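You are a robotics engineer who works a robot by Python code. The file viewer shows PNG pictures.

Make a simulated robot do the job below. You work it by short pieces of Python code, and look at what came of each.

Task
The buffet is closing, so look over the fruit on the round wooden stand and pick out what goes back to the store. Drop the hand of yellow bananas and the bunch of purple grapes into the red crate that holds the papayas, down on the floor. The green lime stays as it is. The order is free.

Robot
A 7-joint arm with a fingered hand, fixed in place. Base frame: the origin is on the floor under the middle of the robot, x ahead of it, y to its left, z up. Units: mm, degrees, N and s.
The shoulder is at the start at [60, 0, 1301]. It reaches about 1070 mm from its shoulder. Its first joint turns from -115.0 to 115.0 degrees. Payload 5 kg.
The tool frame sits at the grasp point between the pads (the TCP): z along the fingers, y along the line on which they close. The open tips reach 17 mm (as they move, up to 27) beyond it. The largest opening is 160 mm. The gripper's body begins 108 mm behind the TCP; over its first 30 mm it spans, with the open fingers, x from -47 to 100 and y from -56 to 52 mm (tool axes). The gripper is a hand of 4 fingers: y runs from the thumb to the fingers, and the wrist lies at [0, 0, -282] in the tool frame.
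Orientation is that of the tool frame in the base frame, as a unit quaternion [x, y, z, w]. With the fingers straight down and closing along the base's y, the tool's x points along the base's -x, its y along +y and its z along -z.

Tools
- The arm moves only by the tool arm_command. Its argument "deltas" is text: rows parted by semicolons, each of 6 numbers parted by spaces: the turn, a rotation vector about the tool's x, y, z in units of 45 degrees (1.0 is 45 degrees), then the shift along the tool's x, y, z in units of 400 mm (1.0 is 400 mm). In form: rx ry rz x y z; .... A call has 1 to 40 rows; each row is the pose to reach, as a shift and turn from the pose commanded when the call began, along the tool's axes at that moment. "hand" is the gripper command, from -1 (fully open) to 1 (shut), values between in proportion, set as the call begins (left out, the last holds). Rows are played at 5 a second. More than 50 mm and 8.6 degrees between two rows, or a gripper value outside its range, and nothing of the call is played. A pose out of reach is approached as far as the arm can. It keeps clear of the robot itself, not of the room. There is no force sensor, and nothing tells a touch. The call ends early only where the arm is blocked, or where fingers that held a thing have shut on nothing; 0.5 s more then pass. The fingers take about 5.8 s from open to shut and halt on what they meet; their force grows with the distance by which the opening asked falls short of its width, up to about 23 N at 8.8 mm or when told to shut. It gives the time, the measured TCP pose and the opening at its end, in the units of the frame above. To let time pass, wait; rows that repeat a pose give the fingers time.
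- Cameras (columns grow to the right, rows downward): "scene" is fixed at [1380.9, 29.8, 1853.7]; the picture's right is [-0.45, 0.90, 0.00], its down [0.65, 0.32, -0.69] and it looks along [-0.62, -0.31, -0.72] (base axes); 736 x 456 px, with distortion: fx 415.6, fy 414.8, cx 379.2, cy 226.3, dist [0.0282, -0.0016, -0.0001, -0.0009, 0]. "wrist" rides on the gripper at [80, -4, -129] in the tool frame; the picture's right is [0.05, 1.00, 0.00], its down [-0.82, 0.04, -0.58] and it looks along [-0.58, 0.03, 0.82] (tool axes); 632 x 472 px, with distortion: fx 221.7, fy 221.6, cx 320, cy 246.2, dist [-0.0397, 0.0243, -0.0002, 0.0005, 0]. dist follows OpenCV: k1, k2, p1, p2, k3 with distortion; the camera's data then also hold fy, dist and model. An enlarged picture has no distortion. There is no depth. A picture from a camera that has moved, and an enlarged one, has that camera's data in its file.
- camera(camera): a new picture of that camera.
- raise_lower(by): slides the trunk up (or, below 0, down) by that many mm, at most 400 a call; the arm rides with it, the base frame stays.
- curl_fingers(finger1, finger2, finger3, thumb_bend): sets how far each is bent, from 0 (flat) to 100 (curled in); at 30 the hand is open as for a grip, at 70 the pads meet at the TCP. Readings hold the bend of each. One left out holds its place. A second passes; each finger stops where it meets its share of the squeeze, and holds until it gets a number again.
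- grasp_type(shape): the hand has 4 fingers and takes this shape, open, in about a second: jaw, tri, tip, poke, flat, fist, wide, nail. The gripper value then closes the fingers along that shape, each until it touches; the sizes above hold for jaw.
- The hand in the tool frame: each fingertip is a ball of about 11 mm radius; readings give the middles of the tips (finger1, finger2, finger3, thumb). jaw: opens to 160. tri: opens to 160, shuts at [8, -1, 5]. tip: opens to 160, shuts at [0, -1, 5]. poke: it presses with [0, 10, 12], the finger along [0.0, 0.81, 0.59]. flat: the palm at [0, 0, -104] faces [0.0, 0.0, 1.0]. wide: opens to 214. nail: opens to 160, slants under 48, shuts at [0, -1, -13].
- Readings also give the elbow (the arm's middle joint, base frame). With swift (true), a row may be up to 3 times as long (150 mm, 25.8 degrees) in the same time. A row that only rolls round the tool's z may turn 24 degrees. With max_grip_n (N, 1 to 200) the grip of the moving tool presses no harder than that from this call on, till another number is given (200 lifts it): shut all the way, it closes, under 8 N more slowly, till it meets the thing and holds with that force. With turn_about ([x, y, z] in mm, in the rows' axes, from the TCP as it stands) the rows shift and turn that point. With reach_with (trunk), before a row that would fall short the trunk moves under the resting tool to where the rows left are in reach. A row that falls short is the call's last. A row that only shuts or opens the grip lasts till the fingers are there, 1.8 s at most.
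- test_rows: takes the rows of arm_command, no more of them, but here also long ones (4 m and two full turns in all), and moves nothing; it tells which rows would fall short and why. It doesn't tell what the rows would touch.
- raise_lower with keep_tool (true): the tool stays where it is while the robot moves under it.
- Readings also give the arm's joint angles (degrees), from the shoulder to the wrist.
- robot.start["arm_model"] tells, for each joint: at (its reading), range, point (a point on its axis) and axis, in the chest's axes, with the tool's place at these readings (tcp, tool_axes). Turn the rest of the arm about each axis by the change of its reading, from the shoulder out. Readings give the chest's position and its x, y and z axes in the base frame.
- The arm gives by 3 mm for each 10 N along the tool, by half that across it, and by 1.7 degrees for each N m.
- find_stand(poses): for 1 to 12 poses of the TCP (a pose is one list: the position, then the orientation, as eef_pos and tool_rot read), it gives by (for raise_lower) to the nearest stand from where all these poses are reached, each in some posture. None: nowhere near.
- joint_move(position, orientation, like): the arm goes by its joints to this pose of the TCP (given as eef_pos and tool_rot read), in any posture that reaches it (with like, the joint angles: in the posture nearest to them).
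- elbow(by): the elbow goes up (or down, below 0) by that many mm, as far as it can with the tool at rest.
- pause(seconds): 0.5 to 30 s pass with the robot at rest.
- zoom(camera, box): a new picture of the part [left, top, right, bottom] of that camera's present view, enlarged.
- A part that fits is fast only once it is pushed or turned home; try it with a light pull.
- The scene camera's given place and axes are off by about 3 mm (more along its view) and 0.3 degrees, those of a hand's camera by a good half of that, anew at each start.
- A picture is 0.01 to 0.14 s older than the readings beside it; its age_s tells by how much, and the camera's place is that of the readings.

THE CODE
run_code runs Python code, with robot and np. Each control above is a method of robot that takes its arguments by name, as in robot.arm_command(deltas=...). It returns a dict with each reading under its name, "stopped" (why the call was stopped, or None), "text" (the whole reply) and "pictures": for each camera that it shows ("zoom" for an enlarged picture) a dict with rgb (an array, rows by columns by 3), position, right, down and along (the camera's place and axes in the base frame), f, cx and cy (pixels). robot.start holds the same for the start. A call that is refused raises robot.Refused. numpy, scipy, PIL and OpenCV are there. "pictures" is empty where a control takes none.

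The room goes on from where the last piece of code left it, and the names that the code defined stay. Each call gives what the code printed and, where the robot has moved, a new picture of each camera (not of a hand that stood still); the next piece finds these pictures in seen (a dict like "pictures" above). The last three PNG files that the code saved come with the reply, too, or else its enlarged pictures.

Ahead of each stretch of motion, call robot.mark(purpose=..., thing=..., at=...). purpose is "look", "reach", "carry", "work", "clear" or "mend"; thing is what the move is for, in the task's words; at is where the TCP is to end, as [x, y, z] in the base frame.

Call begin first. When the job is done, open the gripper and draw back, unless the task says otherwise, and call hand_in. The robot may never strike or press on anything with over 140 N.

Request:
begin()

```text
The code runs in /workdir/runs/start0.
clock: 0.0
eef_pos: [474.7, -149.0, 1249.2]
tool_rot: [0.001, 1.0, 0.0, 0.0]
finger_gap: 160.1
shape: jaw
bend: [30.0, 30.0, 30.0, 30.0]
fingertips: [[30.2, 90.4, 6.4], [-0.1, 90.4, 7.8], [-29.9, 89.7, 6.9], [0.2, -92.3, 3.5]]
joint angles: [25.9, 5.6, 6.4, 112.6, -20.9, 72.8, -129.3]
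elbow: [130.5, -32.1, 1683.1]
trunk travel left (down, up): [-910.0, 80.0]
chest position: [0.7, 0.5, 1299.1]
chest axes: [[1.0, -0.0004, 0.0], [0.0004, 1.0, 0.0], [0.0, 0.0, 1.0]]
at 0 s; pictures: scene, wrist
```

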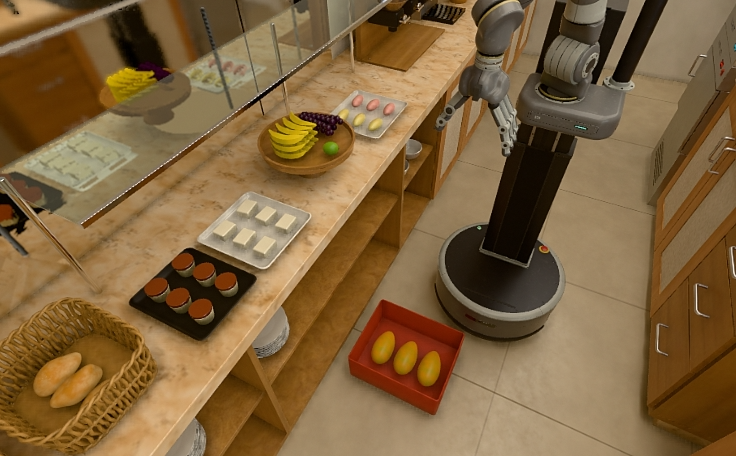

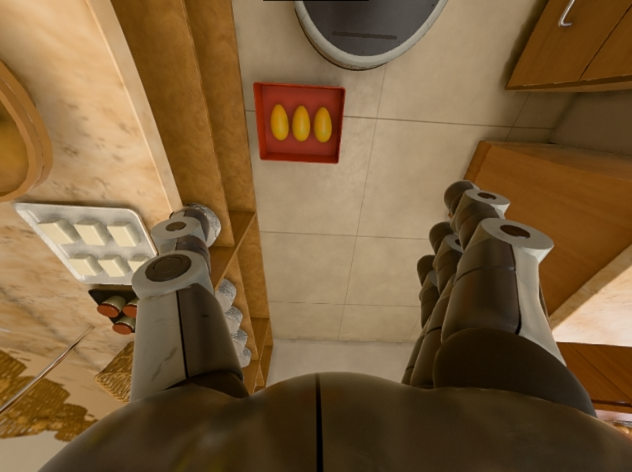

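```python
import numpy as np, json
from PIL import Image
print({k:v for k,v in robot.start.items() if k not in('pictures','text')})
for k,p in robot.start['pictures'].items():
    print(k,{a:b for a,b in p.items() if a!='rgb'})
z=robot.zoom(camera='scene',box=[245,90,375,190])
z1=z['pictures']['zoom']
print({a:b for a,b in z1.items() if a!='rgb'}, z1['rgb'].shape)
Image.fromarray(z1['rgb']).save('z1.png')
z=robot.zoom(camera='scene',box=[330,285,490,425])
z2=z['pictures']['zoom']
Image.fromarray(z2['rgb']).save('z2.png')
z=robot.zoom(camera='scene',box=[60,0,460,260])
z3=z['pictures']['zoom']
Image.fromarray(z3['rgb']).save('z3.png')
```

```text
{'stopped': None, 'clock': 0.0, 'eef_pos': [474.7, -149.0, 1249.2], 'tool_rot': [0.001, 1.0, 0.0, 0.0], 'finger_gap': 160.1, 'shape': 'jaw', 'bend': [30.0, 30.0, 30.0, 30.0], 'fingertips': [[30.2, 90.4, 6.4], [-0.1, 90.4, 7.8], [-29.9, 89.7, 6.9], [0.2, -92.3, 3.5]], 'joint angles': [25.9, 5.6, 6.4, 112.6, -20.9, 72.8, -129.3], 'elbow': [130.5, -32.1, 1683.1], 'trunk travel left (down, up)': [-910.0, 80.0], 'chest position': [0.7, 0.5, 1299.1], 'chest axes': [[1.0, -0.0004, 0.0], [0.0004, 1.0, 0.0], [0.0, 0.0, 1.0]], 'arm_model': {'at': [25.89, 5.59, 6.44, 112.64, -20.94, 72.75, -129.34], 'range': [[-112.0, 112.0], [-18.0, 155.0], [-147.0, 147.0], [2.0, 147.0], [-164.0, 164.0], [-164.0, 164.0], [-172.0, 172.0]], 'point': [[60.0, 0.0, -99.9], [60.0, 0.0, 0.1], [70.1, -5.0, 115.6], [131.0, -29.6, 381.3], [253.2, -72.6, 356.7], [475.8, -149.8, 230.4], [475.8, -149.8, 160.4]], 'axis': [[0.0, 0.0, -1.0], [0.4367, 0.8996, 0.0], [0.0876, -0.0426, 0.9952], [0.3335, 0.9427, 0.011], [0.8326, -0.2891, -0.4725], [0.5493, 0.6694, -0.5001], [0.0, 0.0001, -1.0]], 'slides': [False, False, False, False, False, False, False], 'tcp': [475.8, -149.8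, -51.4], 'tool_axes': [[-1.0, 0.0006, 0.0], [0.0006, 1.0, 0.0001], [0.0, 0.0001, -1.0]]}}
scene {'position': array([1380.9,   29.8, 1853.7]), 'right': array([-0.4451,  0.8955,  0.    ]), 'down': array([ 0.6492,  0.3227, -0.6888]), 'along': array([-0.6168, -0.3066, -0.725 ]), 'f': 415.6, 'cx': 379.2, 'cy': 226.3, 'fy': 414.8, 'dist': array([ 0.0282, -0.0016, -0.0001, -0.0009,  0.    ]), 'model': 'radial', 'age_s': 0.042}
wrist {'position': array([ 396.4, -154.6, 1377. ]), 'right': array([-4.960e-02,  9.987e-01, -2.000e-04]), 'down': array([0.815 , 0.0406, 0.5781]), 'along': array([ 0.5774,  0.0285, -0.8159]), 'f': 221.7, 'cx': 320.0, 'cy': 246.2, 'fy': 221.6, 'dist': array([-0.0397,  0.0243, -0.0002,  0.0005,  0.    ]), 'model': 'radial', 'age_s': 0.013}
{'position': array([1380.9,   29.8, 1853.7]), 'right': array([-0.4451,  0.8955,  0.    ]), 'down': array([ 0.6492,  0.3227, -0.6888]), 'along': array([-0.6168, -0.3066, -0.725 ]), 'f': 1891.0, 'cx': 681.4, 'cy': 619.3, 'age_s': 0.042} (454, 736, 3)
at 0 s; pictures: z1.png, z2.png, z3.png
```

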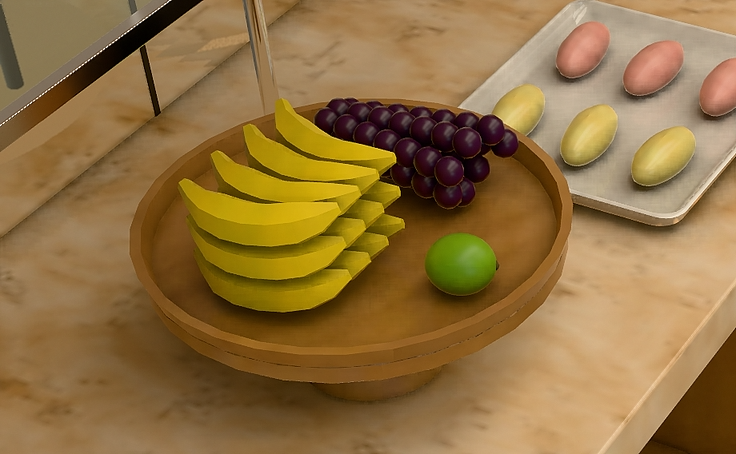

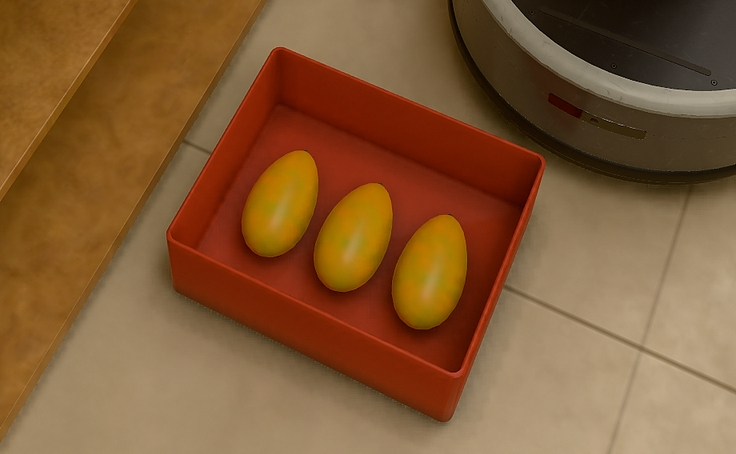

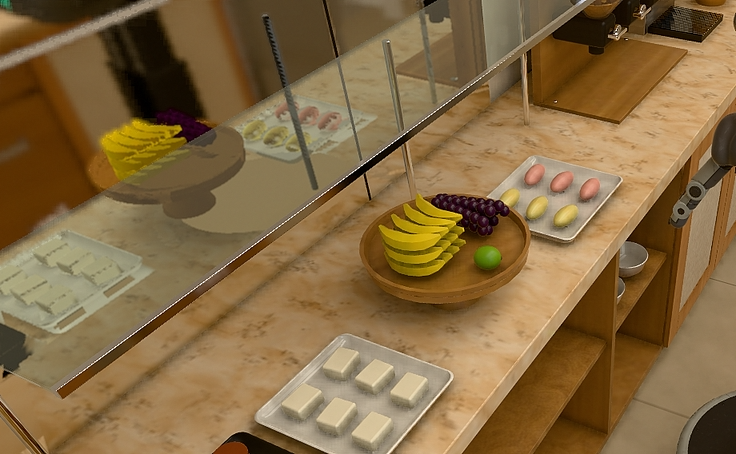

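```python
import cv2
from scipy.spatial.transform import Rotation as Rot
def ray(p,u,v):
    f=p['f']; fy=p.get('fy',f)
    if 'dist' in p and p['dist'] is not None:
        K=np.array([[f,0,p['cx']],[0,fy,p['cy']],[0,0,1.]])
        n=cv2.undistortPointsIter(np.array([[[u,v]]],float),K,np.array(p['dist'],float),None,None,(cv2.TERM_CRITERIA_COUNT|cv2.TERM_CRITERIA_EPS,100,1e-9))[0,0]
    else:
        n=[(u-p['cx'])/f,(v-p['cy'])/fy]
    d=np.array(p['along'])+n[0]*np.array(p['right'])+n[1]*np.array(p['down'])
    return np.array(p['position'],float),d/np.linalg.norm(d)
def onz(p,u,v,z):
    o,d=ray(p,u,v); return o+d*(z-o[2])/d[2]
def proj(p,X):
    X=np.atleast_2d(np.array(X,float))-np.array(p['position'])
    c=np.stack([X@np.array(p['right']),X@np.array(p['down']),X@np.array(p['along'])],1)
    f=p['f']; fy=p.get('fy',f)
    K=np.array([[f,0,p['cx']],[0,fy,p['cy']],[0,0,1.]])
    d=np.array(p['dist'],float) if p.get('dist') is not None else np.zeros(5)
    return cv2.projectPoints(c,np.zeros(3),np.zeros(3),K,d)[0][:,0]
def tri(*obs):
    A=np.zeros((3,3));b=np.zeros(3);rs=[]
    for p,u,v in obs:
        o,d=ray(p,u,v);M=np.eye(3)-np.outer(d,d);A+=M;b+=M@o;rs.append((o,M))
    X=np.linalg.solve(A,b)
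    return X.round(1),[round(float(np.linalg.norm(M@(X-o))),1) for o,M in rs]
def zoom(cam,box,name):
    p=robot.zoom(camera=cam,box=box)['pictures']['zoom']
    Image.fromarray(p['rgb']).save(name); return p
S0=robot.start['pictures']['scene'];W0=robot.start['pictures']['wrist']
w1=zoom('wrist',[0,170,220,350],'w1.png')
w2=zoom('wrist',[230,65,370,175],'w2.png')
z4=zoom('scene',[110,175,330,345],'z4.png')
```

```text
at 0 s; pictures: w1.png, w2.png, z4.png
```

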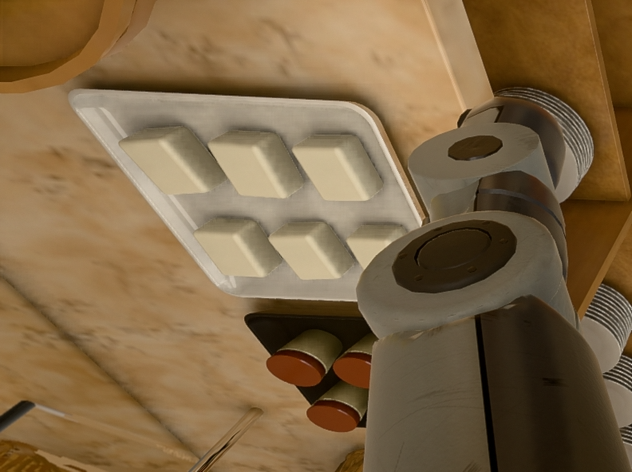

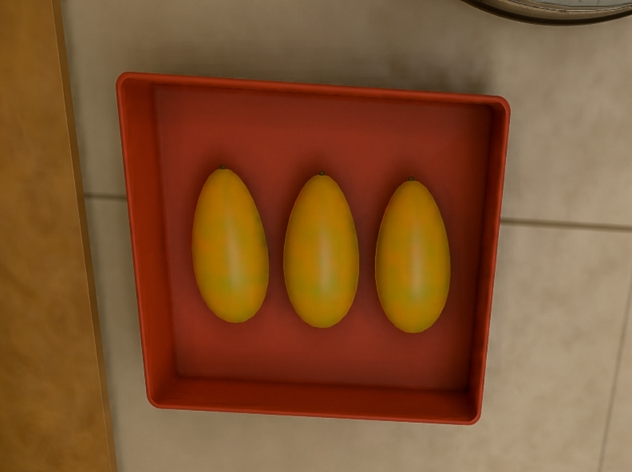

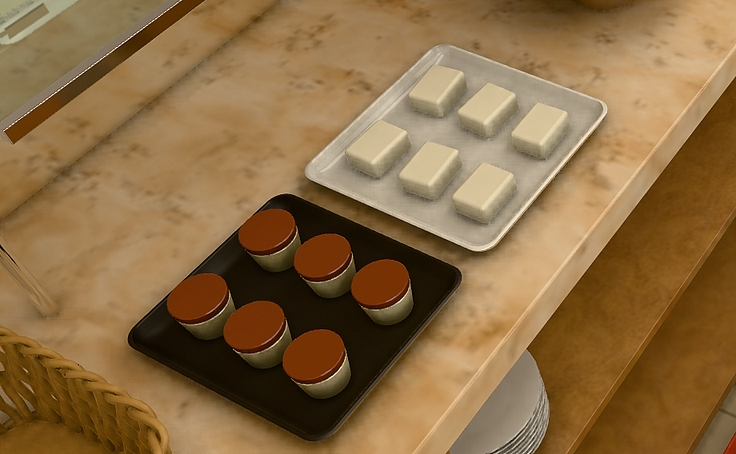

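```python
# crate top corners
for a,b in [((277,48),(120,74)),((544,157),(508,98)),((459,377),(478,423)),((167,237),(150,406))]:
    print('crate',tri((z2,*a),(w2,*b)))
print('papayas',[tri((z2,*a),(w2,*b)) for a,b in [((280,204),(230,246)),((353,238),(321,251)),((430,272),(413,257))]])
print('tray',tri((z4,441,44),(w1,71,92)),tri((z4,606,106),(w1,366,105)),tri((z4,305,173),(w1,226,294)))
print('cup',tri((z4,267,229),(w1,296,367)),tri((z4,198,296),(w1,333,416)))
print('post base',tri((z4,50,312),(w1,256,411)))
print('black tray',tri((z4,285,194),(w1,245,316)))
print('guard rail end',tri((z4,8,135),(w1,27,405)))
```

```text
crate (array([ 377.3, -450.9,  171.8]), [2.6, 2.6])
crate (array([377.6, -45.6, 180.6]), [1.1, 1.1])
crate (array([706.8, -44.1, 177.2]), [0.5, 0.5])
crate (array([ 706.9, -451.9,  176.1]), [0.6, 0.6])
papayas [(array([ 541.6, -364.5,   53.4]), [2.8, 2.8]), (array([ 541.6, -250.6,   52.2]), [2.2, 2.2]), (array([ 541.9, -135. ,   57. ]), [1.9, 1.9])]
tray (array([ 639.8, -824. ,  920.4]), [3.9, 3.9]) (array([ 640.5, -576.5,  919.7]), [5.4, 5.4]) (array([ 880.2, -824. ,  922.1]), [1.2, 1.2])
cup (array([ 972. , -777.8,  947.4]), [3.3, 3.3]) (array([1065.8, -777.4,  948. ]), [2.3, 2.3])
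post base (array([1131. , -942.9,  900.9]), [0.4, 0.4])
black tray (array([ 913.9, -821.2,  922.9]), [1.0, 1.0])
guard rail end (array([ 1018. , -1086. ,   980.6]), [9.2, 9.2])
at 0 s; pictures: none, as the robot has not moved
```

```python
z5=zoom('scene',[0,140,200,310],'z5.png')
z6=zoom('scene',[220,0,420,130],'z6.png')
w3=zoom('wrist',[0,320,160,472],'w3.png')
```

```text
at 0 s; pictures: z5.png, z6.png, w3.png
```

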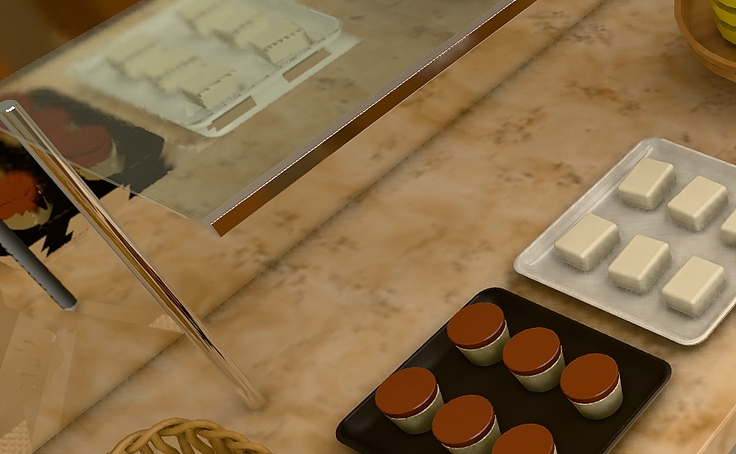

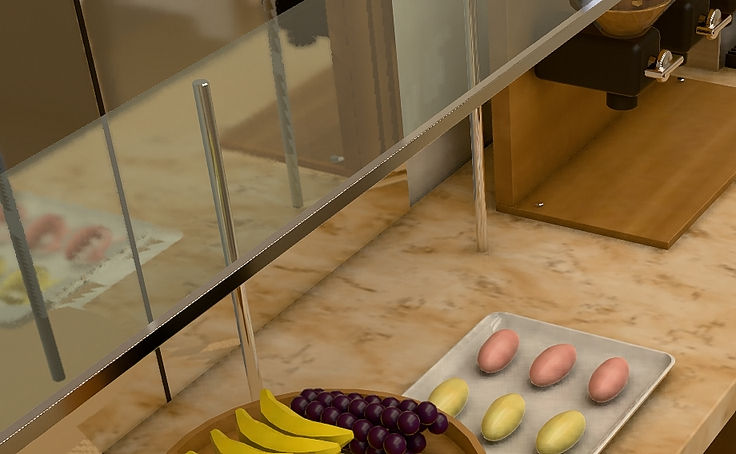

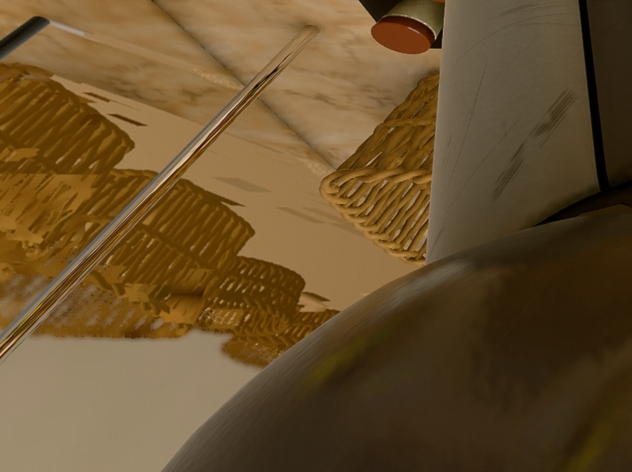

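```python
def onplane(p,u,v,ax,val):
    o,d=ray(p,u,v); return (o+d*(val-o[ax])/d[ax]).round(1)
print('post1 base',onz(z5,256,405,900),'top',onplane(z5,9,106,1,-943))
print('post3 base',onz(z6,482,248,900))
print('post2 top',onplane(z6,201,83,1,-943), onplane(z6,254,390,1,-943))
for x in (1131,1140,1160):
    print(x,[onplane(z5,*a,0,x) for a in [(210,224),(220,237),(100,168),(50,142)]])
# rail line, for heights
for zz in (1250,1300,1330,1350):
    print(zz,onz(z5,212,224,zz).round(),onz(z5,515,0,zz).round(),onz(z6,0,443,zz).round(),onz(z6,600,0,zz).round())
# counter edge
print('edge',onz(z4,415,450,900),onz(z4,735,45,900),onz(z1,598,452,900))
print('wall',onz(z4,0,215,900),onz(z6,410,205,900))
z7=zoom('scene',[255,100,360,180],'z7.png')
w4=zoom('wrist',[0,50,120,220],'w4.png')
z8=zoom('scene',[262,104,345,164],'z8.png')
```

```text
post1 base [1130.32315699 -947.04142484  900.        ] top [1129.3 -943.  1299.3]
post3 base [-306.77235524 -952.58681331  900.        ]
post2 top [ 230.4 -943.  1303. ] [ 233.1 -943.   972.1]
1131 [array([1131. , -740.4, 1264.3]), array([1131. , -739.7, 1250.6]), array([1131. , -858.5, 1271. ]), array([1131. , -914.4, 1275.1])]
1140 [array([1140. , -712.6, 1285.5]), array([1140. , -712. , 1272.4]), array([1140. , -826.5, 1292. ]), array([1140. , -880.4, 1296. ])]
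1160 [array([1160. , -651. , 1332.7]), array([1160. , -650.4, 1320.6]), array([1160. , -755.4, 1338.6]), array([1160. , -804.8, 1342.3])]
1250 [1124. -758. 1250.] [ 803. -760. 1250.] [ 738. -761. 1250.] [-291. -768. 1250.]
1300 [1146. -692. 1300.] [ 851. -694. 1300.] [ 791. -696. 1300.] [-153. -702. 1300.]
1330 [1158. -653. 1330.] [ 880. -655. 1330.] [ 823. -657. 1330.] [ -70. -662. 1330.]
1350 [1167. -627. 1350.] [ 899. -629. 1350.] [ 845. -630. 1350.] [ -14. -636. 1350.]
edge [1085.78557625 -506.64561759  900.        ] [ 453.55142123 -507.99273835  900.        ] [ 440.77948808 -508.25111155  900.        ]
wall [ 1065.86907905 -1104.68504068   900.        ] [ -376.85677092 -1110.60850446   900.        ]
at 0 s; pictures: z7.png, w4.png, z8.png
```

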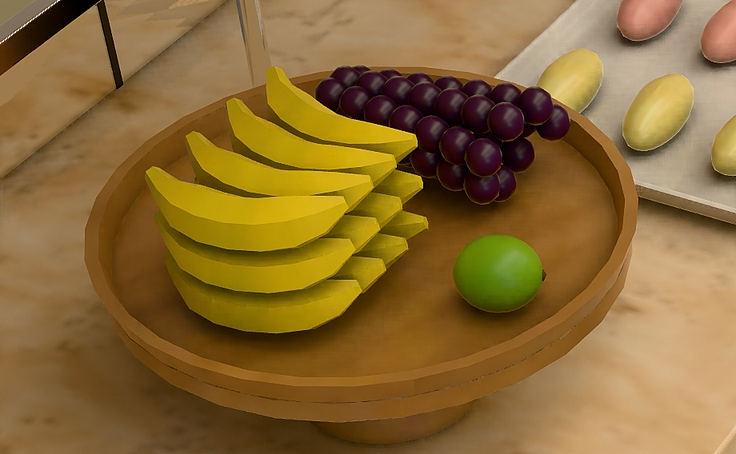

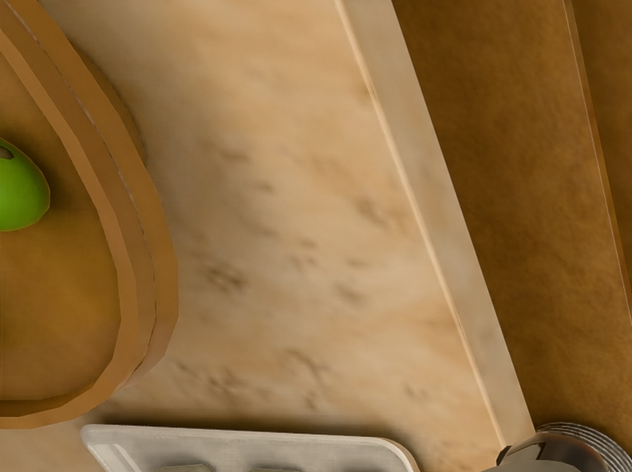

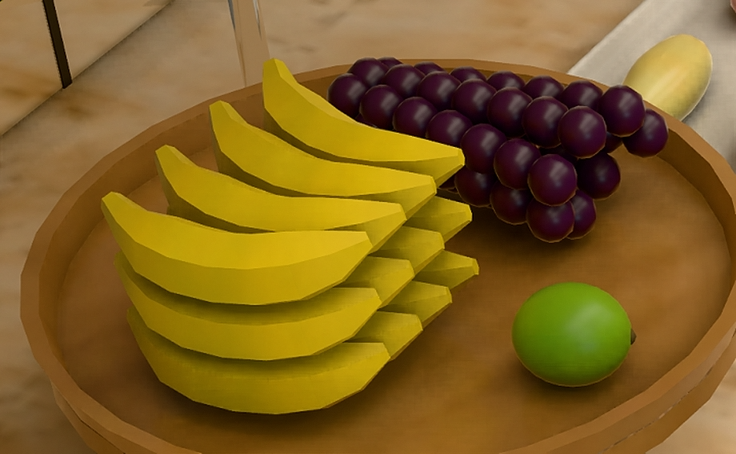

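```python
from scipy.optimize import least_squares
rim_s=[(85,232),(86,258),(104,303),(160,352),(240,382),(330,390),(420,379),(500,355),(570,320),(620,262),(637,205),(622,158),(585,118),(500,79),(420,67),(340,68),(200,111),(150,139),(105,182)]
rim_w=[(0,8),(40,66),(80,140),(112,206),(133,268),(138,315),(132,365),(110,397),(60,422)]
def res(q):
    r=[]
    for p,pts in((z7,rim_s),(w4,rim_w)):
        for u,v in pts:
            X=onz(p,u,v,q[2]); r.append(np.hypot(X[0]-q[0],X[1]-q[1])-q[3])
    return r
s=least_squares(res,[400,-700,1000,150]);print(s.x,np.round(s.fun,1))
print('lime stem',tri((z7,545,275),(w4,6,152)))
for zz in (1000,1010,1020,1030,1040): print(zz,'lime',onz(z7,498,273,zz).round())
print('foot',[onz(z7,*a,900).round() for a in [(315,426),(350,442),(390,445),(440,432),(472,405)]])
```

```text
[ 416.42114066 -722.98762193 1029.33708302  168.03797623] [-0.2 -1.5 -2.1 -1.9 -1.2 -2.4 -5.  -6.1 -4.4 -7.2 -5.6 -4.7 -2.5  0.4
  1.4  3.7 -0.5  1.   1.5  7.7  6.5  3.5  3.3  3.6  3.2  4.1  3.6  1.8]
lime stem (array([ 433.3, -586.8, 1037.4]), [3.9, 3.9])
1000 lime [ 396. -646. 1000.]
1010 lime [ 408. -639. 1010.]
1020 lime [ 419. -631. 1020.]
1030 lime [ 431. -623. 1030.]
1040 lime [ 442. -615. 1040.]
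foot [array([ 472., -745.,  900.]), array([ 475., -717.,  900.]), array([ 466., -693.,  900.]), array([ 442., -672.,  900.]), array([ 410., -668.,  900.])]
at 0 s; pictures: none, as the robot has not moved
```

```python
for zz in (1085,1100,1115):
    print(zz,'near tips',[onz(z8,*a,zz).round() for a in [(368,240),(402,211),(432,184),(461,156)]])
    print(zz,'far tips',[onz(z8,*a,zz).round() for a in [(108,197),(163,150),(217,105),(270,63)]])
print('bottom banana mid',onz(z8,265,385,1022).round())
print('grapes low',[onz(z8,*a,1018).round() for a in [(550,219),(574,214),(512,202),(476,186)]])
print('grapes tip',[onz(z8,*a,1035).round() for a in [(347,92),(368,75)]])
print('grapes top',[onz(z8,*a,1075).round() for a in [(582,131),(621,110)]])
# papayas
for a in [(222,166),(237,322),(322,173),(323,327),(412,178),(414,332),(192,250),(269,262),(284,260),(359,260),(376,265),(451,265)]:
    print(a,onz(w2,*a,52).round())
print('crate floor',[onz(w2,*a,8).round() for a in [(154,86),(492,108),(468,390),(178,376)]])
print('floor corner',tri((z2,279,103),(w2,154,86)))
z9=zoom('scene',[90,50,200,130],'z9.png')
```

```text
1085 near tips [array([ 475., -691., 1085.]), array([ 451., -690., 1085.]), array([ 427., -690., 1085.]), array([ 403., -690., 1085.])]
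1085 far tips [array([ 498., -810., 1085.]), array([ 458., -810., 1085.]), array([ 417., -810., 1085.]), array([ 377., -809., 1085.])]
1100 near tips [array([ 493., -677., 1100.]), array([ 469., -676., 1100.]), array([ 446., -676., 1100.]), array([ 422., -676., 1100.])]
1100 far tips [array([ 515., -793., 1100.]), array([ 476., -794., 1100.]), array([ 436., -794., 1100.]), array([ 397., -793., 1100.])]
1115 near tips [array([ 511., -663., 1115.]), array([ 487., -662., 1115.]), array([ 465., -662., 1115.]), array([ 441., -662., 1115.])]
1115 far tips [array([ 533., -777., 1115.]), array([ 494., -778., 1115.]), array([ 455., -778., 1115.]), array([ 417., -777., 1115.])]
bottom banana mid [ 513. -729. 1022.]
grapes low [array([ 344., -688., 1018.]), array([ 336., -680., 1018.]), array([ 340., -711., 1018.]), array([ 336., -733., 1018.])]
grapes tip [array([ 317., -816., 1035.]), array([ 300., -815., 1035.])]
grapes top [array([ 349., -662., 1075.]), array([ 327., -655., 1075.])]
(222, 166) [ 458. -367.   52.]
(237, 322) [ 628. -358.   52.]
(322, 173) [ 459. -247.   52.]
(323, 327) [ 628. -246.   52.]
(412, 178) [ 459. -139.   52.]
(414, 332) [ 628. -127.   52.]
(192, 250) [ 548. -410.   52.]
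(269, 262) [ 557. -314.   52.]
(284, 260) [ 553. -295.   52.]
(359, 260) [ 549. -201.   52.]
(376, 265) [ 553. -179.   52.]
(451, 265) [549. -85.  52.]
crate floor [array([ 384., -449.,    8.]), array([385., -47.,   8.]), array([707., -46.,   8.]), array([ 708., -450.,    8.])]
floor corner (array([ 384.4, -444.5,   36.4]), [1.3, 1.3])
at 0 s; pictures: z9.png
```

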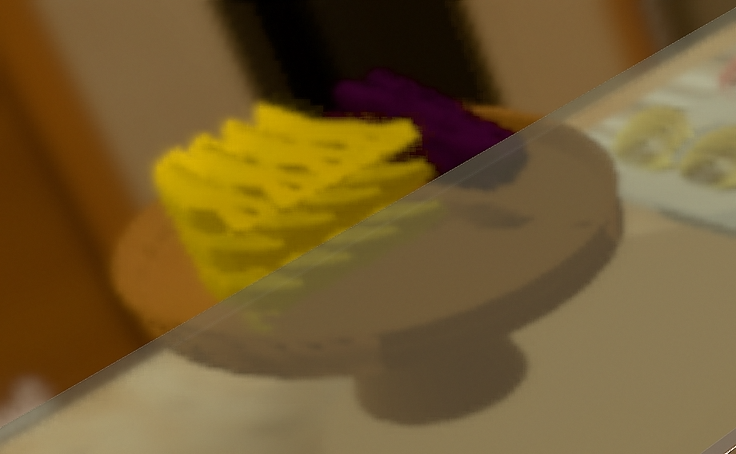

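```python
from scipy.spatial.transform import Slerp
from scipy.interpolate import CubicSpline
def Rtilt(th,yaw=0):
    t=np.radians(th);c,s=np.cos(t),np.sin(t)
    return Rot.from_euler('z',yaw,degrees=True)*Rot.from_matrix(np.array([[0,c,-s],[1,0,0],[0,-s,-c]]).T)
cmd={'p':np.array(robot.start['eef_pos']),'R':Rot.from_quat(robot.start['tool_rot'])}
def plan(wps,step=40,ang=7,ease=True,smooth=0):
    P=[cmd['p']]+[np.array(w[0],float) for w in wps];Rs=[cmd['R']]+[w[1] for w in wps]
    L=[max(np.linalg.norm(P[i+1]-P[i])/step,np.degrees((Rs[i].inv()*Rs[i+1]).magnitude())/ang,1e-3) for i in range(len(wps))]
    T=np.r_[0,np.cumsum(L)];sl=Slerp(T,Rot.concatenate(Rs));P=np.array(P)
    n=int(np.ceil(T[-1]))
    if ease:
        n+=2; w=np.minimum(1,np.minimum(np.arange(1,n+1),np.arange(n,0,-1))/3.)
    else: w=np.ones(n)
    ts=np.minimum(np.cumsum(w)/w.sum()*T[-1],T[-1])
    def pos(t): return np.array([np.interp(t,T,P[:,k]) for k in range(3)])
    out=[]
    for t in ts:
        h=min(smooth,t,T[-1]-t)
        out.append((np.mean([pos(t+e) for e in np.linspace(-h,h,11)],0),sl(t)))
    return out
def rows(path):
    r=[]
    for p,R in path:
        rv=(cmd['R'].inv()*R).as_rotvec(degrees=True)/45;d=cmd['R'].inv().apply(p-cmd['p'])/400
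        r.append(' '.join('%.5f'%x for x in np.r_[rv,d]))
    return '; '.join(r)
def show(r): print({k:v for k,v in r.items() if k not in('pictures','text','chest axes')})
def go(path,**kw):
    r=robot.arm_command(deltas=rows(path),**kw)
    if r['stopped'] is None and np.linalg.norm(np.array(r['eef_pos'])-path[-1][0])<12:
        cmd['p'],cmd['R']=path[-1]
    else:
        print('!!',r['text']);cmd['p']=np.array(r['eef_pos']);cmd['R']=Rot.from_quat(r['tool_rot'])
    show(r);return r
Rb=Rtilt(35)
pa=plan([((457,-570,1200),Rb)],step=45,ang=8)
print(len(pa));print(robot.test_rows(deltas=rows(pa+[(np.array([457,-660,1167.]),Rb),(np.array([457,-735,1060.]),Rb)]))['text'])
print(robot.find_stand(poses=[[457,-735,1060,*Rb.as_quat()],[325,-705,1040,*Rtilt(25).as_quat()]])['text'])
for yaw in (0,45,90):
    print(yaw,robot.find_stand(poses=[[500,-250,160,*Rtilt(0,yaw).as_quat()],[425,-200,80,*Rtilt(0,yaw).as_quat()]])['text'])
z10=zoom('scene',[420,0,560,170],'z10.png')
```

```text
14
every row is in reach
fingertips at the last pose, as now bent (base frame): [[549.0, -715.0, 1037.0], [549.0, -740.0, 1054.0], [549.0, -764.0, 1071.0], [367.0, -738.0, 1057.0]]
by: 0.0
0 by: -500.0
45 by: -500.0
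90 by: -500.0
at 0 s; pictures: scene, wrist, z10.png
```

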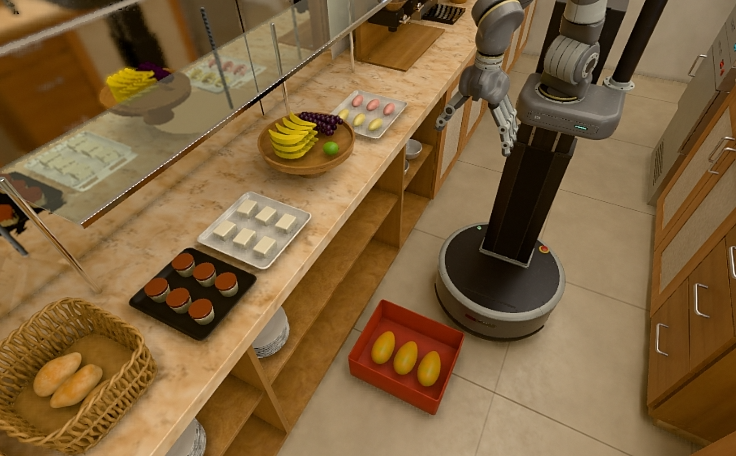

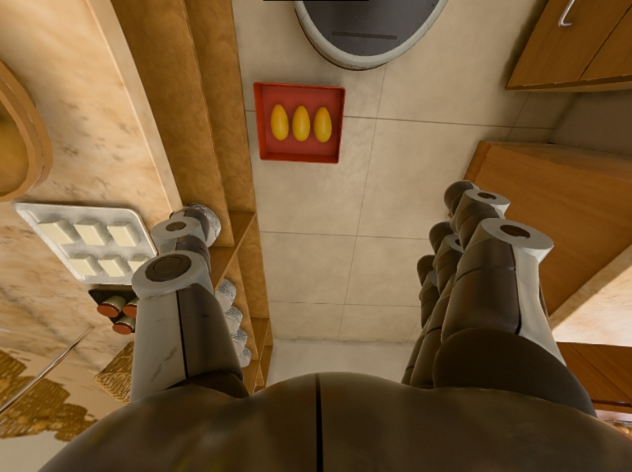

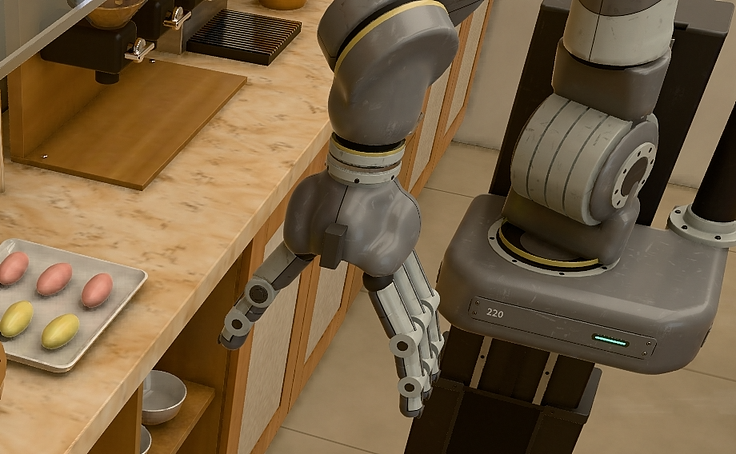

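```python
robot.mark(purpose='reach',thing='hand of yellow bananas',at=[457,-735,1060])
r=go(plan([((457,-585,1195),Rb)],step=45,ang=8))
```

```text
{'stopped': None, 'clock': 3.3, 'eef_pos': [459.1, -585.5, 1194.8], 'tool_rot': [0.675, 0.673, -0.214, 0.213], 'finger_gap': 160.1, 'shape': 'jaw', 'bend': [30.0, 30.0, 30.0, 30.0], 'fingertips': [[30.0, 90.0, 6.0], [-0.1, 89.1, 6.0], [-29.2, 89.5, 6.1], [0.2, -92.3, 3.5]], 'joint angles': [28.4, 33.2, -24.9, 92.8, -28.9, 36.7, -41.3], 'elbow': [264.6, -129.8, 1601.7], "joints allow a turn about the tool's z of": [290.0, -150.0], 'trunk travel left (down, up)': [-910.0, 80.0], 'chest position': [1.0, 0.7, 1299.1]}
at 3 s; pictures: scene, wrist
```

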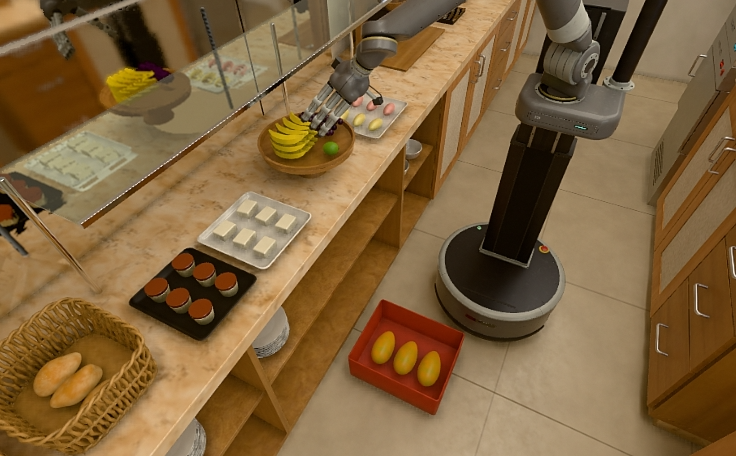

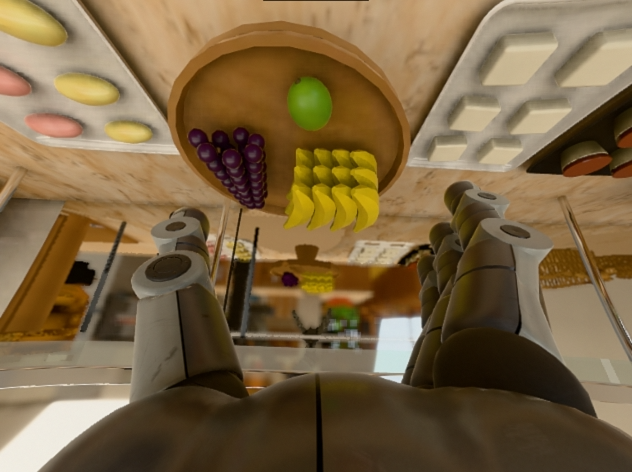

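```python
W1=seen['wrist'];S1=seen['scene']
w5=zoom('wrist',[270,135,400,240],'w5.png')
w6=zoom('wrist',[165,115,295,220],'w6.png')
w7=zoom('wrist',[0,320,160,420],'w7.png')
```

```text
at 3 s; pictures: w5.png, w6.png, w7.png
```

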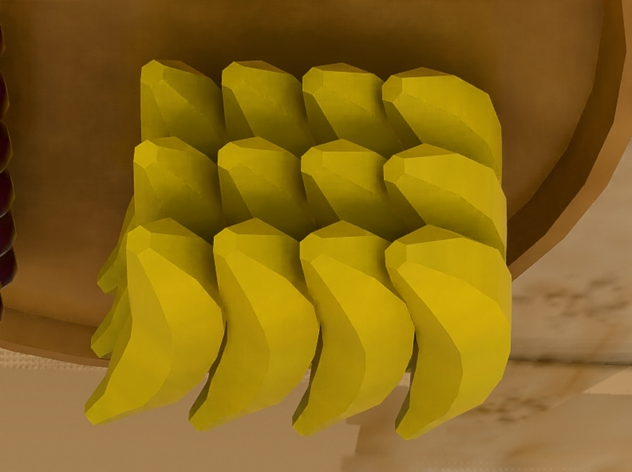

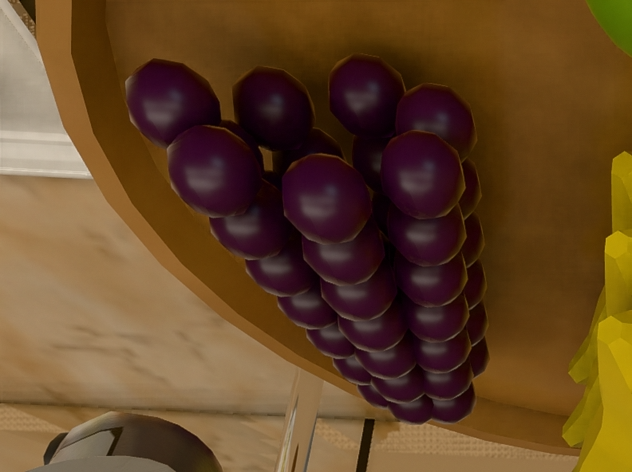

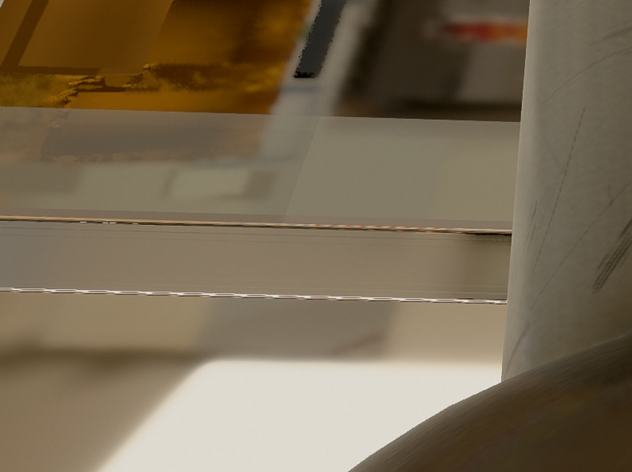

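```python
print('near tips top');
for a,b in zip([(368,240),(402,211),(432,184),(461,156)],[(397,255),(311,249),(225,244),(138,238)]): print(tri((z8,*a),(w5,*b)))
print('near mid',tri((z8,378,297),(w5,395,169)),tri((z8,469,212),(w5,145,153)))
print('near low',tri((z8,387,351),(w5,393,88)),tri((z8,477,266),(w5,152,73)))
print('far tips')
for a,b in zip([(108,197),(163,150),(217,105),(270,63)],[(406,430),(302,426),(199,421),(94,415)]): print(tri((z8,*a),(w5,*b)))
print('grapes')
for a,b in [((645,133),(172,103)),((621,110),(214,171)),((582,131),(326,198)),((552,179),(422,174)),((550,218),(436,123)),((574,214),(366,95)),((597,175),(273,108)),((347,92),(452,402)),((368,75),(410,403))]: print(tri((z8,*a),(w6,*b)))
print('lime',tri((z8,571,334),(W1,309.5,103)))
for yy in (-660,-680,-700):
    print('rail',yy,onplane(w7,250,223,1,yy),onplane(w7,250,296,1,yy), 'scene', onplane(z6,300,222,1,yy),onplane(z6,308,233,1,yy))
rim_w1=[(168,105),(174,82),(195,55),(230,37),(268,29),(320,37),(365,62),(395,95),(410,135),(405,165),(385,193),(173,137),(190,168),(220,195)]
rim_s=[(85,232),(86,258),(104,303),(637,205),(622,158),(585,118),(500,79),(420,67),(340,68),(200,111),(150,139),(105,182),(160,352),(240,382),(330,390)]
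def res(q):
    r=[]
    for p,pts in((z7,rim_s),(W1,rim_w1)):
        for u,v in pts:
            X=onz(p,u,v,q[2]); r.append(np.hypot(X[0]-q[0],X[1]-q[1])-q[3])
    return r
s=least_squares(res,[400,-700,1000,150]);print(s.x,np.round(s.fun,1))
# finger geometry in tool frame
pt=np.array(r['eef_pos']);Rt=Rot.from_quat(r['tool_rot'])
def ontool(p,u,v,xv):
    o,d=ray(p,u,v);o=Rt.inv().apply(o-pt);d=Rt.inv().apply(d);return (o+d*(xv-o[0])/d[0]).round(1)
print('thumb joints',ontool(W1,176,226,14),ontool(W1,168,267,14),'f1',ontool(W1,486,196,43),ontool(W1,515,231,43))
z11=zoom('scene',[280,30,420,150],'z11.png')
```

```text
near tips top
(array([ 499.7, -671. , 1104.1]), [1.8, 1.8])
(array([ 476.5, -669.4, 1104.7]), [1.8, 1.8])
(array([ 453.8, -669.4, 1104.4]), [1.8, 1.8])
(array([ 430.7, -669.5, 1104.3]), [2.2, 2.2])
near mid (array([ 499.8, -670.4, 1076.5]), [1.4, 1.4]) (array([ 431.1, -668.7, 1077.3]), [1.8, 1.8])
near low (array([ 499.8, -669.9, 1049.1]), [1.5, 1.5]) (array([ 431.5, -667.7, 1050.5]), [1.6, 1.6])
far tips
(array([ 523.6, -785.1, 1104.5]), [2.5, 2.5])
(array([ 484.3, -785.7, 1104.5]), [2.5, 2.5])
(array([ 445.5, -785.4, 1104.6]), [2.7, 2.7])
(array([ 406.2, -785.2, 1104. ]), [2.6, 2.6])
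grapes
(array([ 316.4, -648.6, 1056.9]), [2.2, 2.2])
(array([ 328.4, -653. , 1074.2]), [2.3, 2.3])
(array([ 356.6, -656.2, 1078.2]), [2.4, 2.4])
(array([ 379.1, -659.3, 1065.9]), [2.2, 2.2])
(array([ 379.7, -662. , 1045.4]), [2.0, 2.0])
(array([ 358.5, -663.5, 1034.8]), [1.7, 1.7])
(array([ 332.1, -666.5, 1038.8]), [2.0, 2.0])
(array([ 359.8, -781.7, 1064.9]), [2.6, 2.6])
(array([ 344.4, -780.4, 1066.3]), [2.1, 2.1])
lime (array([ 445.3, -611.2, 1040.9]), [2.5, 2.5])
rail -660 [ 256.4 -660.  1292.7] [ 261.4 -660.  1305.1] scene [ 477.3 -660.  1328.7] [ 469.  -660.  1316.2]
rail -680 [ 237.7 -680.  1296.4] [ 243.2 -680.  1309.9] scene [ 451.1 -680.  1313.5] [ 442.6 -680.  1300.6]
rail -700 [ 219.1 -700.  1300. ] [ 225.  -700.  1314.7] scene [ 424.9 -700.  1298.3] [ 416.2 -700.  1285. ]
[ 421.15141349 -721.56808134 1033.44027346  165.02100485] [ 0.  -1.  -1.1 -1.5 -1.   0.5  2.4  2.6  4.4 -0.6  0.8  1.4 -0.1  1.4
  0.8 -2.4 -1.2  0.3  1.3  3.3  3.4  1.5 -0.6 -1.3 -2.6 -1.9 -4.7 -4.1
 -0.2]
thumb joints [ 14.  -81.4 -21.1] [ 14.  -66.6 -55.6] f1 [ 43.   79.1 -28. ] [ 43.   68.4 -61.6]
at 3 s; pictures: z11.png
```

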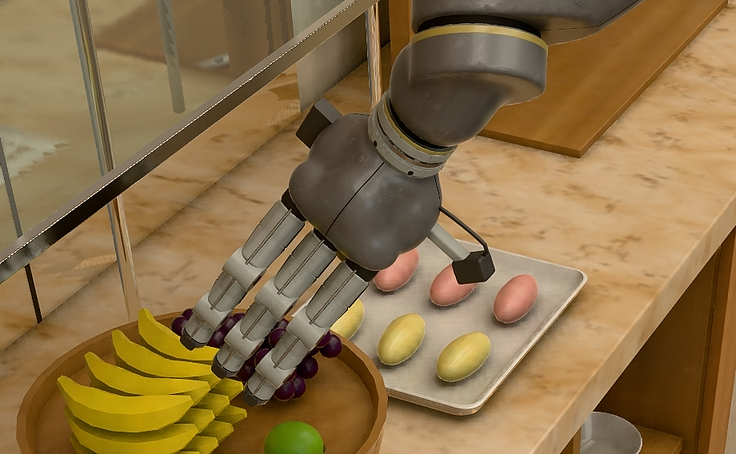

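```python
def ontoolax(p,u,v,ax,val):
    o,d=ray(p,u,v);o=Rt.inv().apply(o-pt);d=Rt.inv().apply(d);return (o+d*(val-o[ax])/d[ax]).round(1)
for yv in (-20,0,20): print('block',[ontoolax(z11,*a,1,yv) for a in [(297,135),(315,105),(323,99)]])
print('wrist',[ontoolax(z11,*a,1,0) for a in [(370,112),(390,80),(398,55),(412,35),(413,5),(545,95),(455,150)]])
w8=zoom('wrist',[160,10,420,215],'w8.png')
z12=zoom('scene',[280,135,360,180],'z12.png')
w9=zoom('wrist',[255,235,355,305],'w9.png')
```

```text
block [array([ -74.3,  -20. , -104.3]), array([ -74.9,  -20. , -135.5]), array([ -72.4,  -20. , -144.3])]
block [array([ -70. ,    0. , -121.1]), array([ -70.6,    0. , -151.6]), array([ -68.2,    0. , -160.3])]
block [array([ -65.7,   20. , -138. ]), array([ -66.3,   20. , -167.8]), array([ -64. ,   20. , -176.2])]
wrist [array([ -36.8,    0. , -180.5]), array([ -37.7,    0. , -211. ]), array([ -42.4,    0. , -229.8]), array([ -42.1,    0. , -248.5]), array([ -52.1,    0. , -265.1]), array([  48.6,    0. , -287.4]), array([  24.3,    0. , -207.6])]
at 3 s; pictures: w8.png, z12.png, w9.png
```

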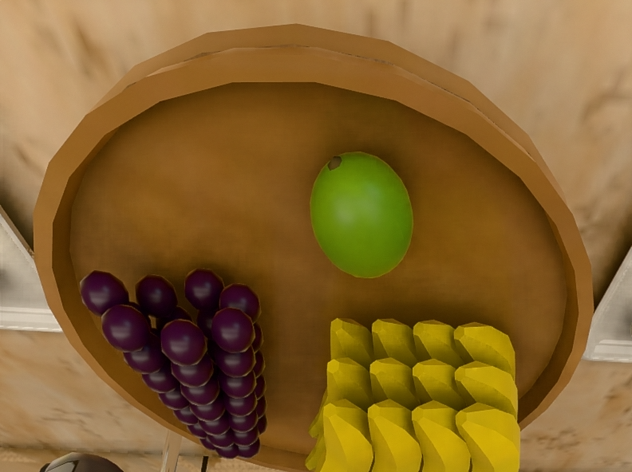

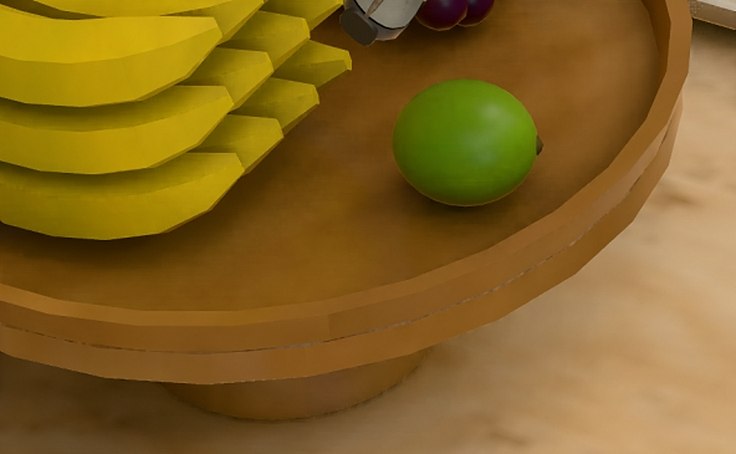

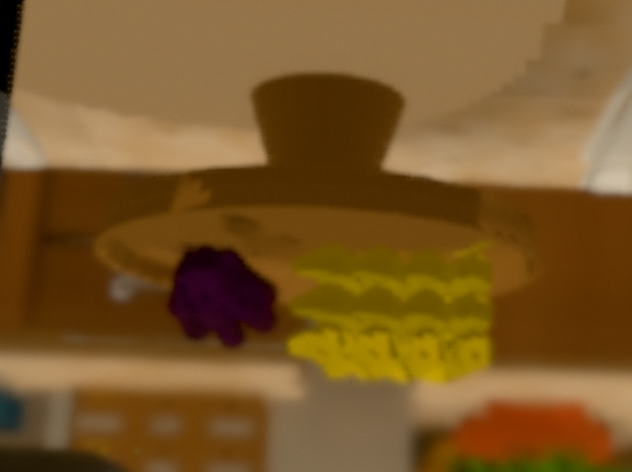

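```python
Rb=Rtilt(40)
robot.mark(purpose='reach',thing='hand of yellow bananas',at=[466,-742,1077])
r=go(plan([((484,-646,1088),Rb)],step=30),hand=-0.92)
```

```text
{'stopped': None, 'clock': 5.2, 'eef_pos': [486.7, -646.3, 1087.8], 'tool_rot': [0.664, 0.666, -0.241, 0.24], 'finger_gap': 154.3, 'shape': 'jaw', 'bend': [32.0, 32.0, 32.0, 32.0], 'fingertips': [[29.8, 86.9, 6.8], [0.3, 87.1, 7.4], [-29.5, 87.4, 6.8], [-0.4, -89.5, 3.7]], 'joint angles': [29.5, 50.5, -27.3, 84.3, -27.3, 24.8, -31.1], 'elbow': [330.7, -174.8, 1518.5], "joints allow a turn about the tool's z of": [270.0, -160.0], 'trunk travel left (down, up)': [-910.0, 80.0], 'chest position': [0.7, 0.5, 1299.1]}
at 5 s; pictures: scene, wrist
```

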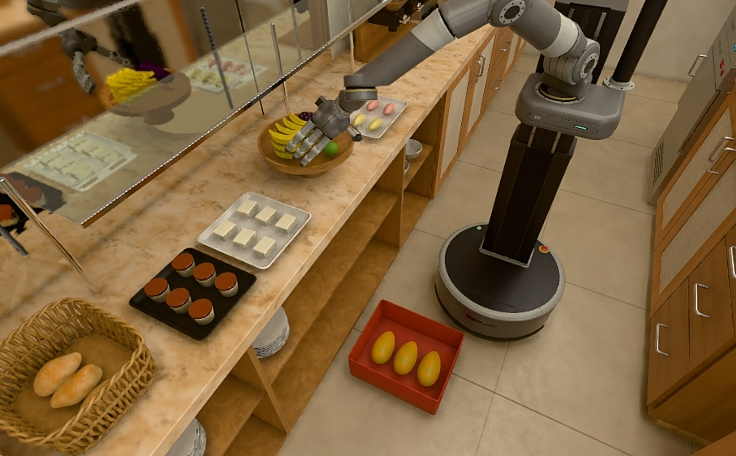

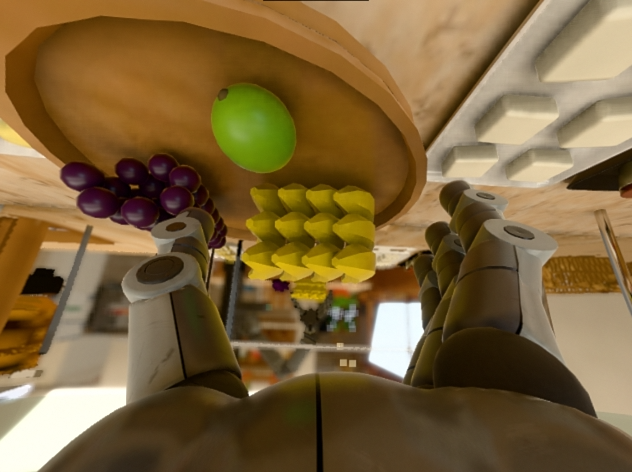

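```python
W2=seen['wrist']
pt=np.array(r['eef_pos']);Rt=Rot.from_quat(r['tool_rot'])
print('thumb joints',ontool(W2,176,226,14),ontool(W2,158,269,14),'f1',ontool(W2,484,196,43),ontool(W2,519,232,43))
w10=zoom('wrist',[200,165,400,305],'w10.png')
from PIL import ImageDraw
def overlay(p,pts,name,col=(255,0,0)):
    im=Image.fromarray(p['rgb']).copy();d=ImageDraw.Draw(im)
    for u,v in proj(p,pts): d.ellipse([u-2,v-2,u+2,v+2],fill=col)
    im.save(name)
ban=[(x,-669.5,z) for x in (430.7,453.8,476.5,499.7) for z in (1104.4,1077,1049.7)]+[(x,-785.3,1104.4) for x in (406.2,445.5,484.3,523.6)]
gr=[(316.4,-648.6,1056.9),(328.4,-653,1074.2),(356.6,-656.2,1078.2),(379.1,-659.3,1065.9),(379.7,-662,1045.4),(358.5,-663.5,1034.8),(332.1,-666.5,1038.8),(359.8,-781.7,1064.9),(344.4,-780.4,1066.3)]
lime=[(445.3,-611.2,1040.9)]
overlay(w10,ban,'w10.png');overlay(W2,ban+gr+lime,'W2.png')
```

```text
thumb joints [ 14.  -82.9 -19.5] [ 14.  -71.5 -55.9] f1 [ 43.   78.9 -25.3] [ 43.   70.1 -60.1]
at 5 s; pictures: w10.png, W2.png
```

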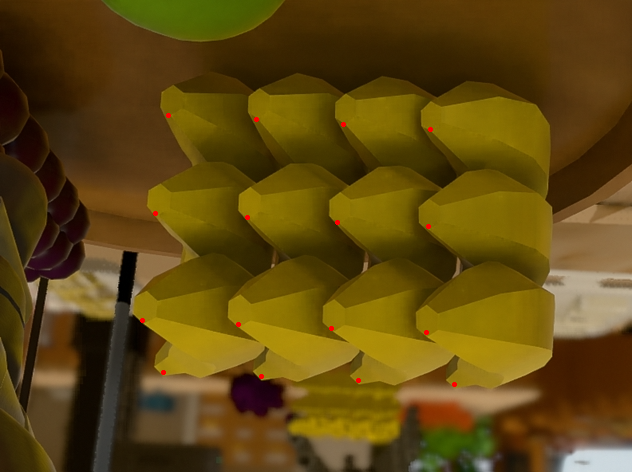

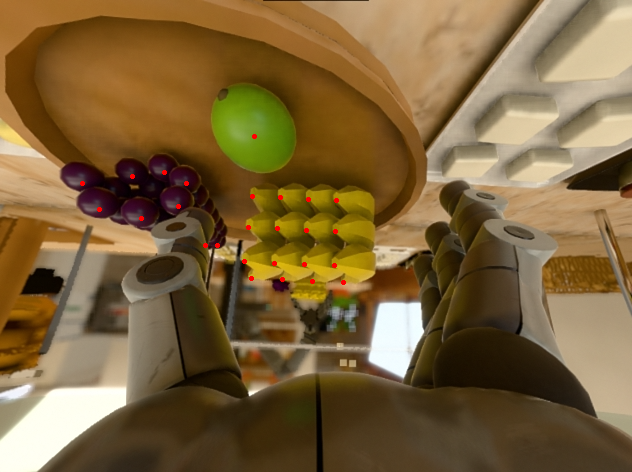

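```python
cmd['p']=cmd['p']+np.array([2.3,-0.4,-0.2])
robot.mark(purpose='reach',thing='hand of yellow bananas',at=[468,-736,1074])
r=go(plan([((477,-680,1081),Rb),((468,-736,1074),Rb)],step=14,smooth=1))
```

```text
{'stopped': None, 'clock': 7.4, 'eef_pos': [467.7, -736.1, 1073.6], 'tool_rot': [0.663, 0.665, -0.243, 0.243], 'finger_gap': 155.2, 'shape': 'jaw', 'bend': [32.0, 31.0, 32.0, 31.0], 'fingertips': [[29.8, 86.9, 6.8], [1.1, 88.4, 5.7], [-29.5, 87.4, 6.8], [-0.9, -88.7, 4.7]], 'joint angles': [42.0, 57.9, -20.7, 69.0, -26.4, 28.3, -40.4], 'elbow': [310.4, -240.8, 1474.0], "joints allow a turn about the tool's z of": [270.0, -150.0], 'trunk travel left (down, up)': [-910.0, 80.0], 'chest position': [1.0, 0.6, 1299.1]}
at 7 s; pictures: scene, wrist
```

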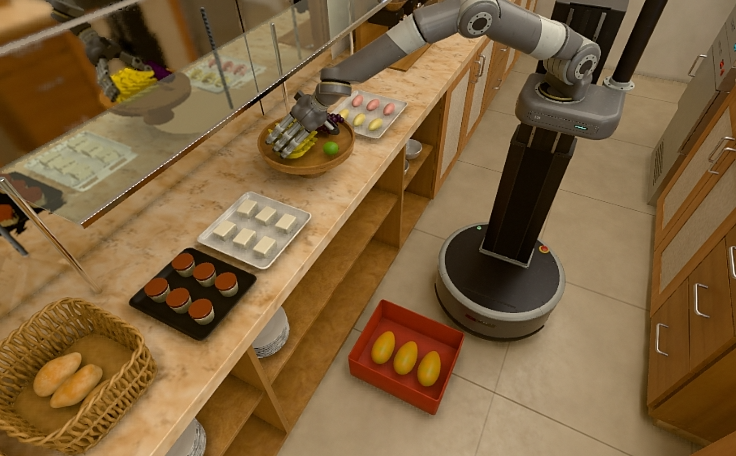

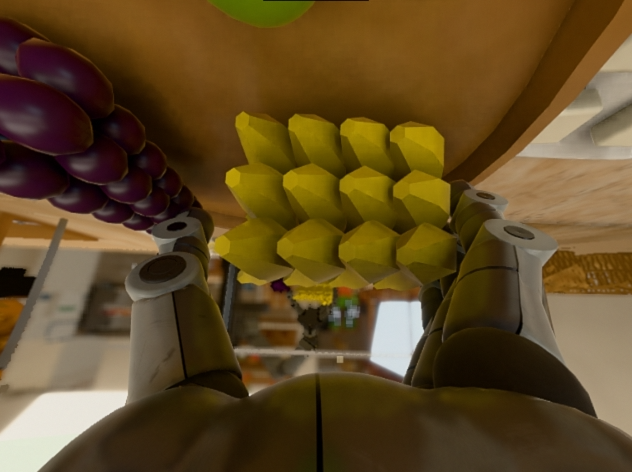

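```python
W3=seen['wrist']
off=np.array([1.5,0,-3.5])
overlay(W3,np.array(ban+gr[2:])+off,'W3.png')
z13=zoom('scene',[255,70,375,180],'z13.png')
z14=zoom('scene',[255,100,360,180],'z14.png');overlay(z14,ban+gr+lime,'z14.png')
```

```text
at 7 s; pictures: W3.png, z13.png, z14.png
```

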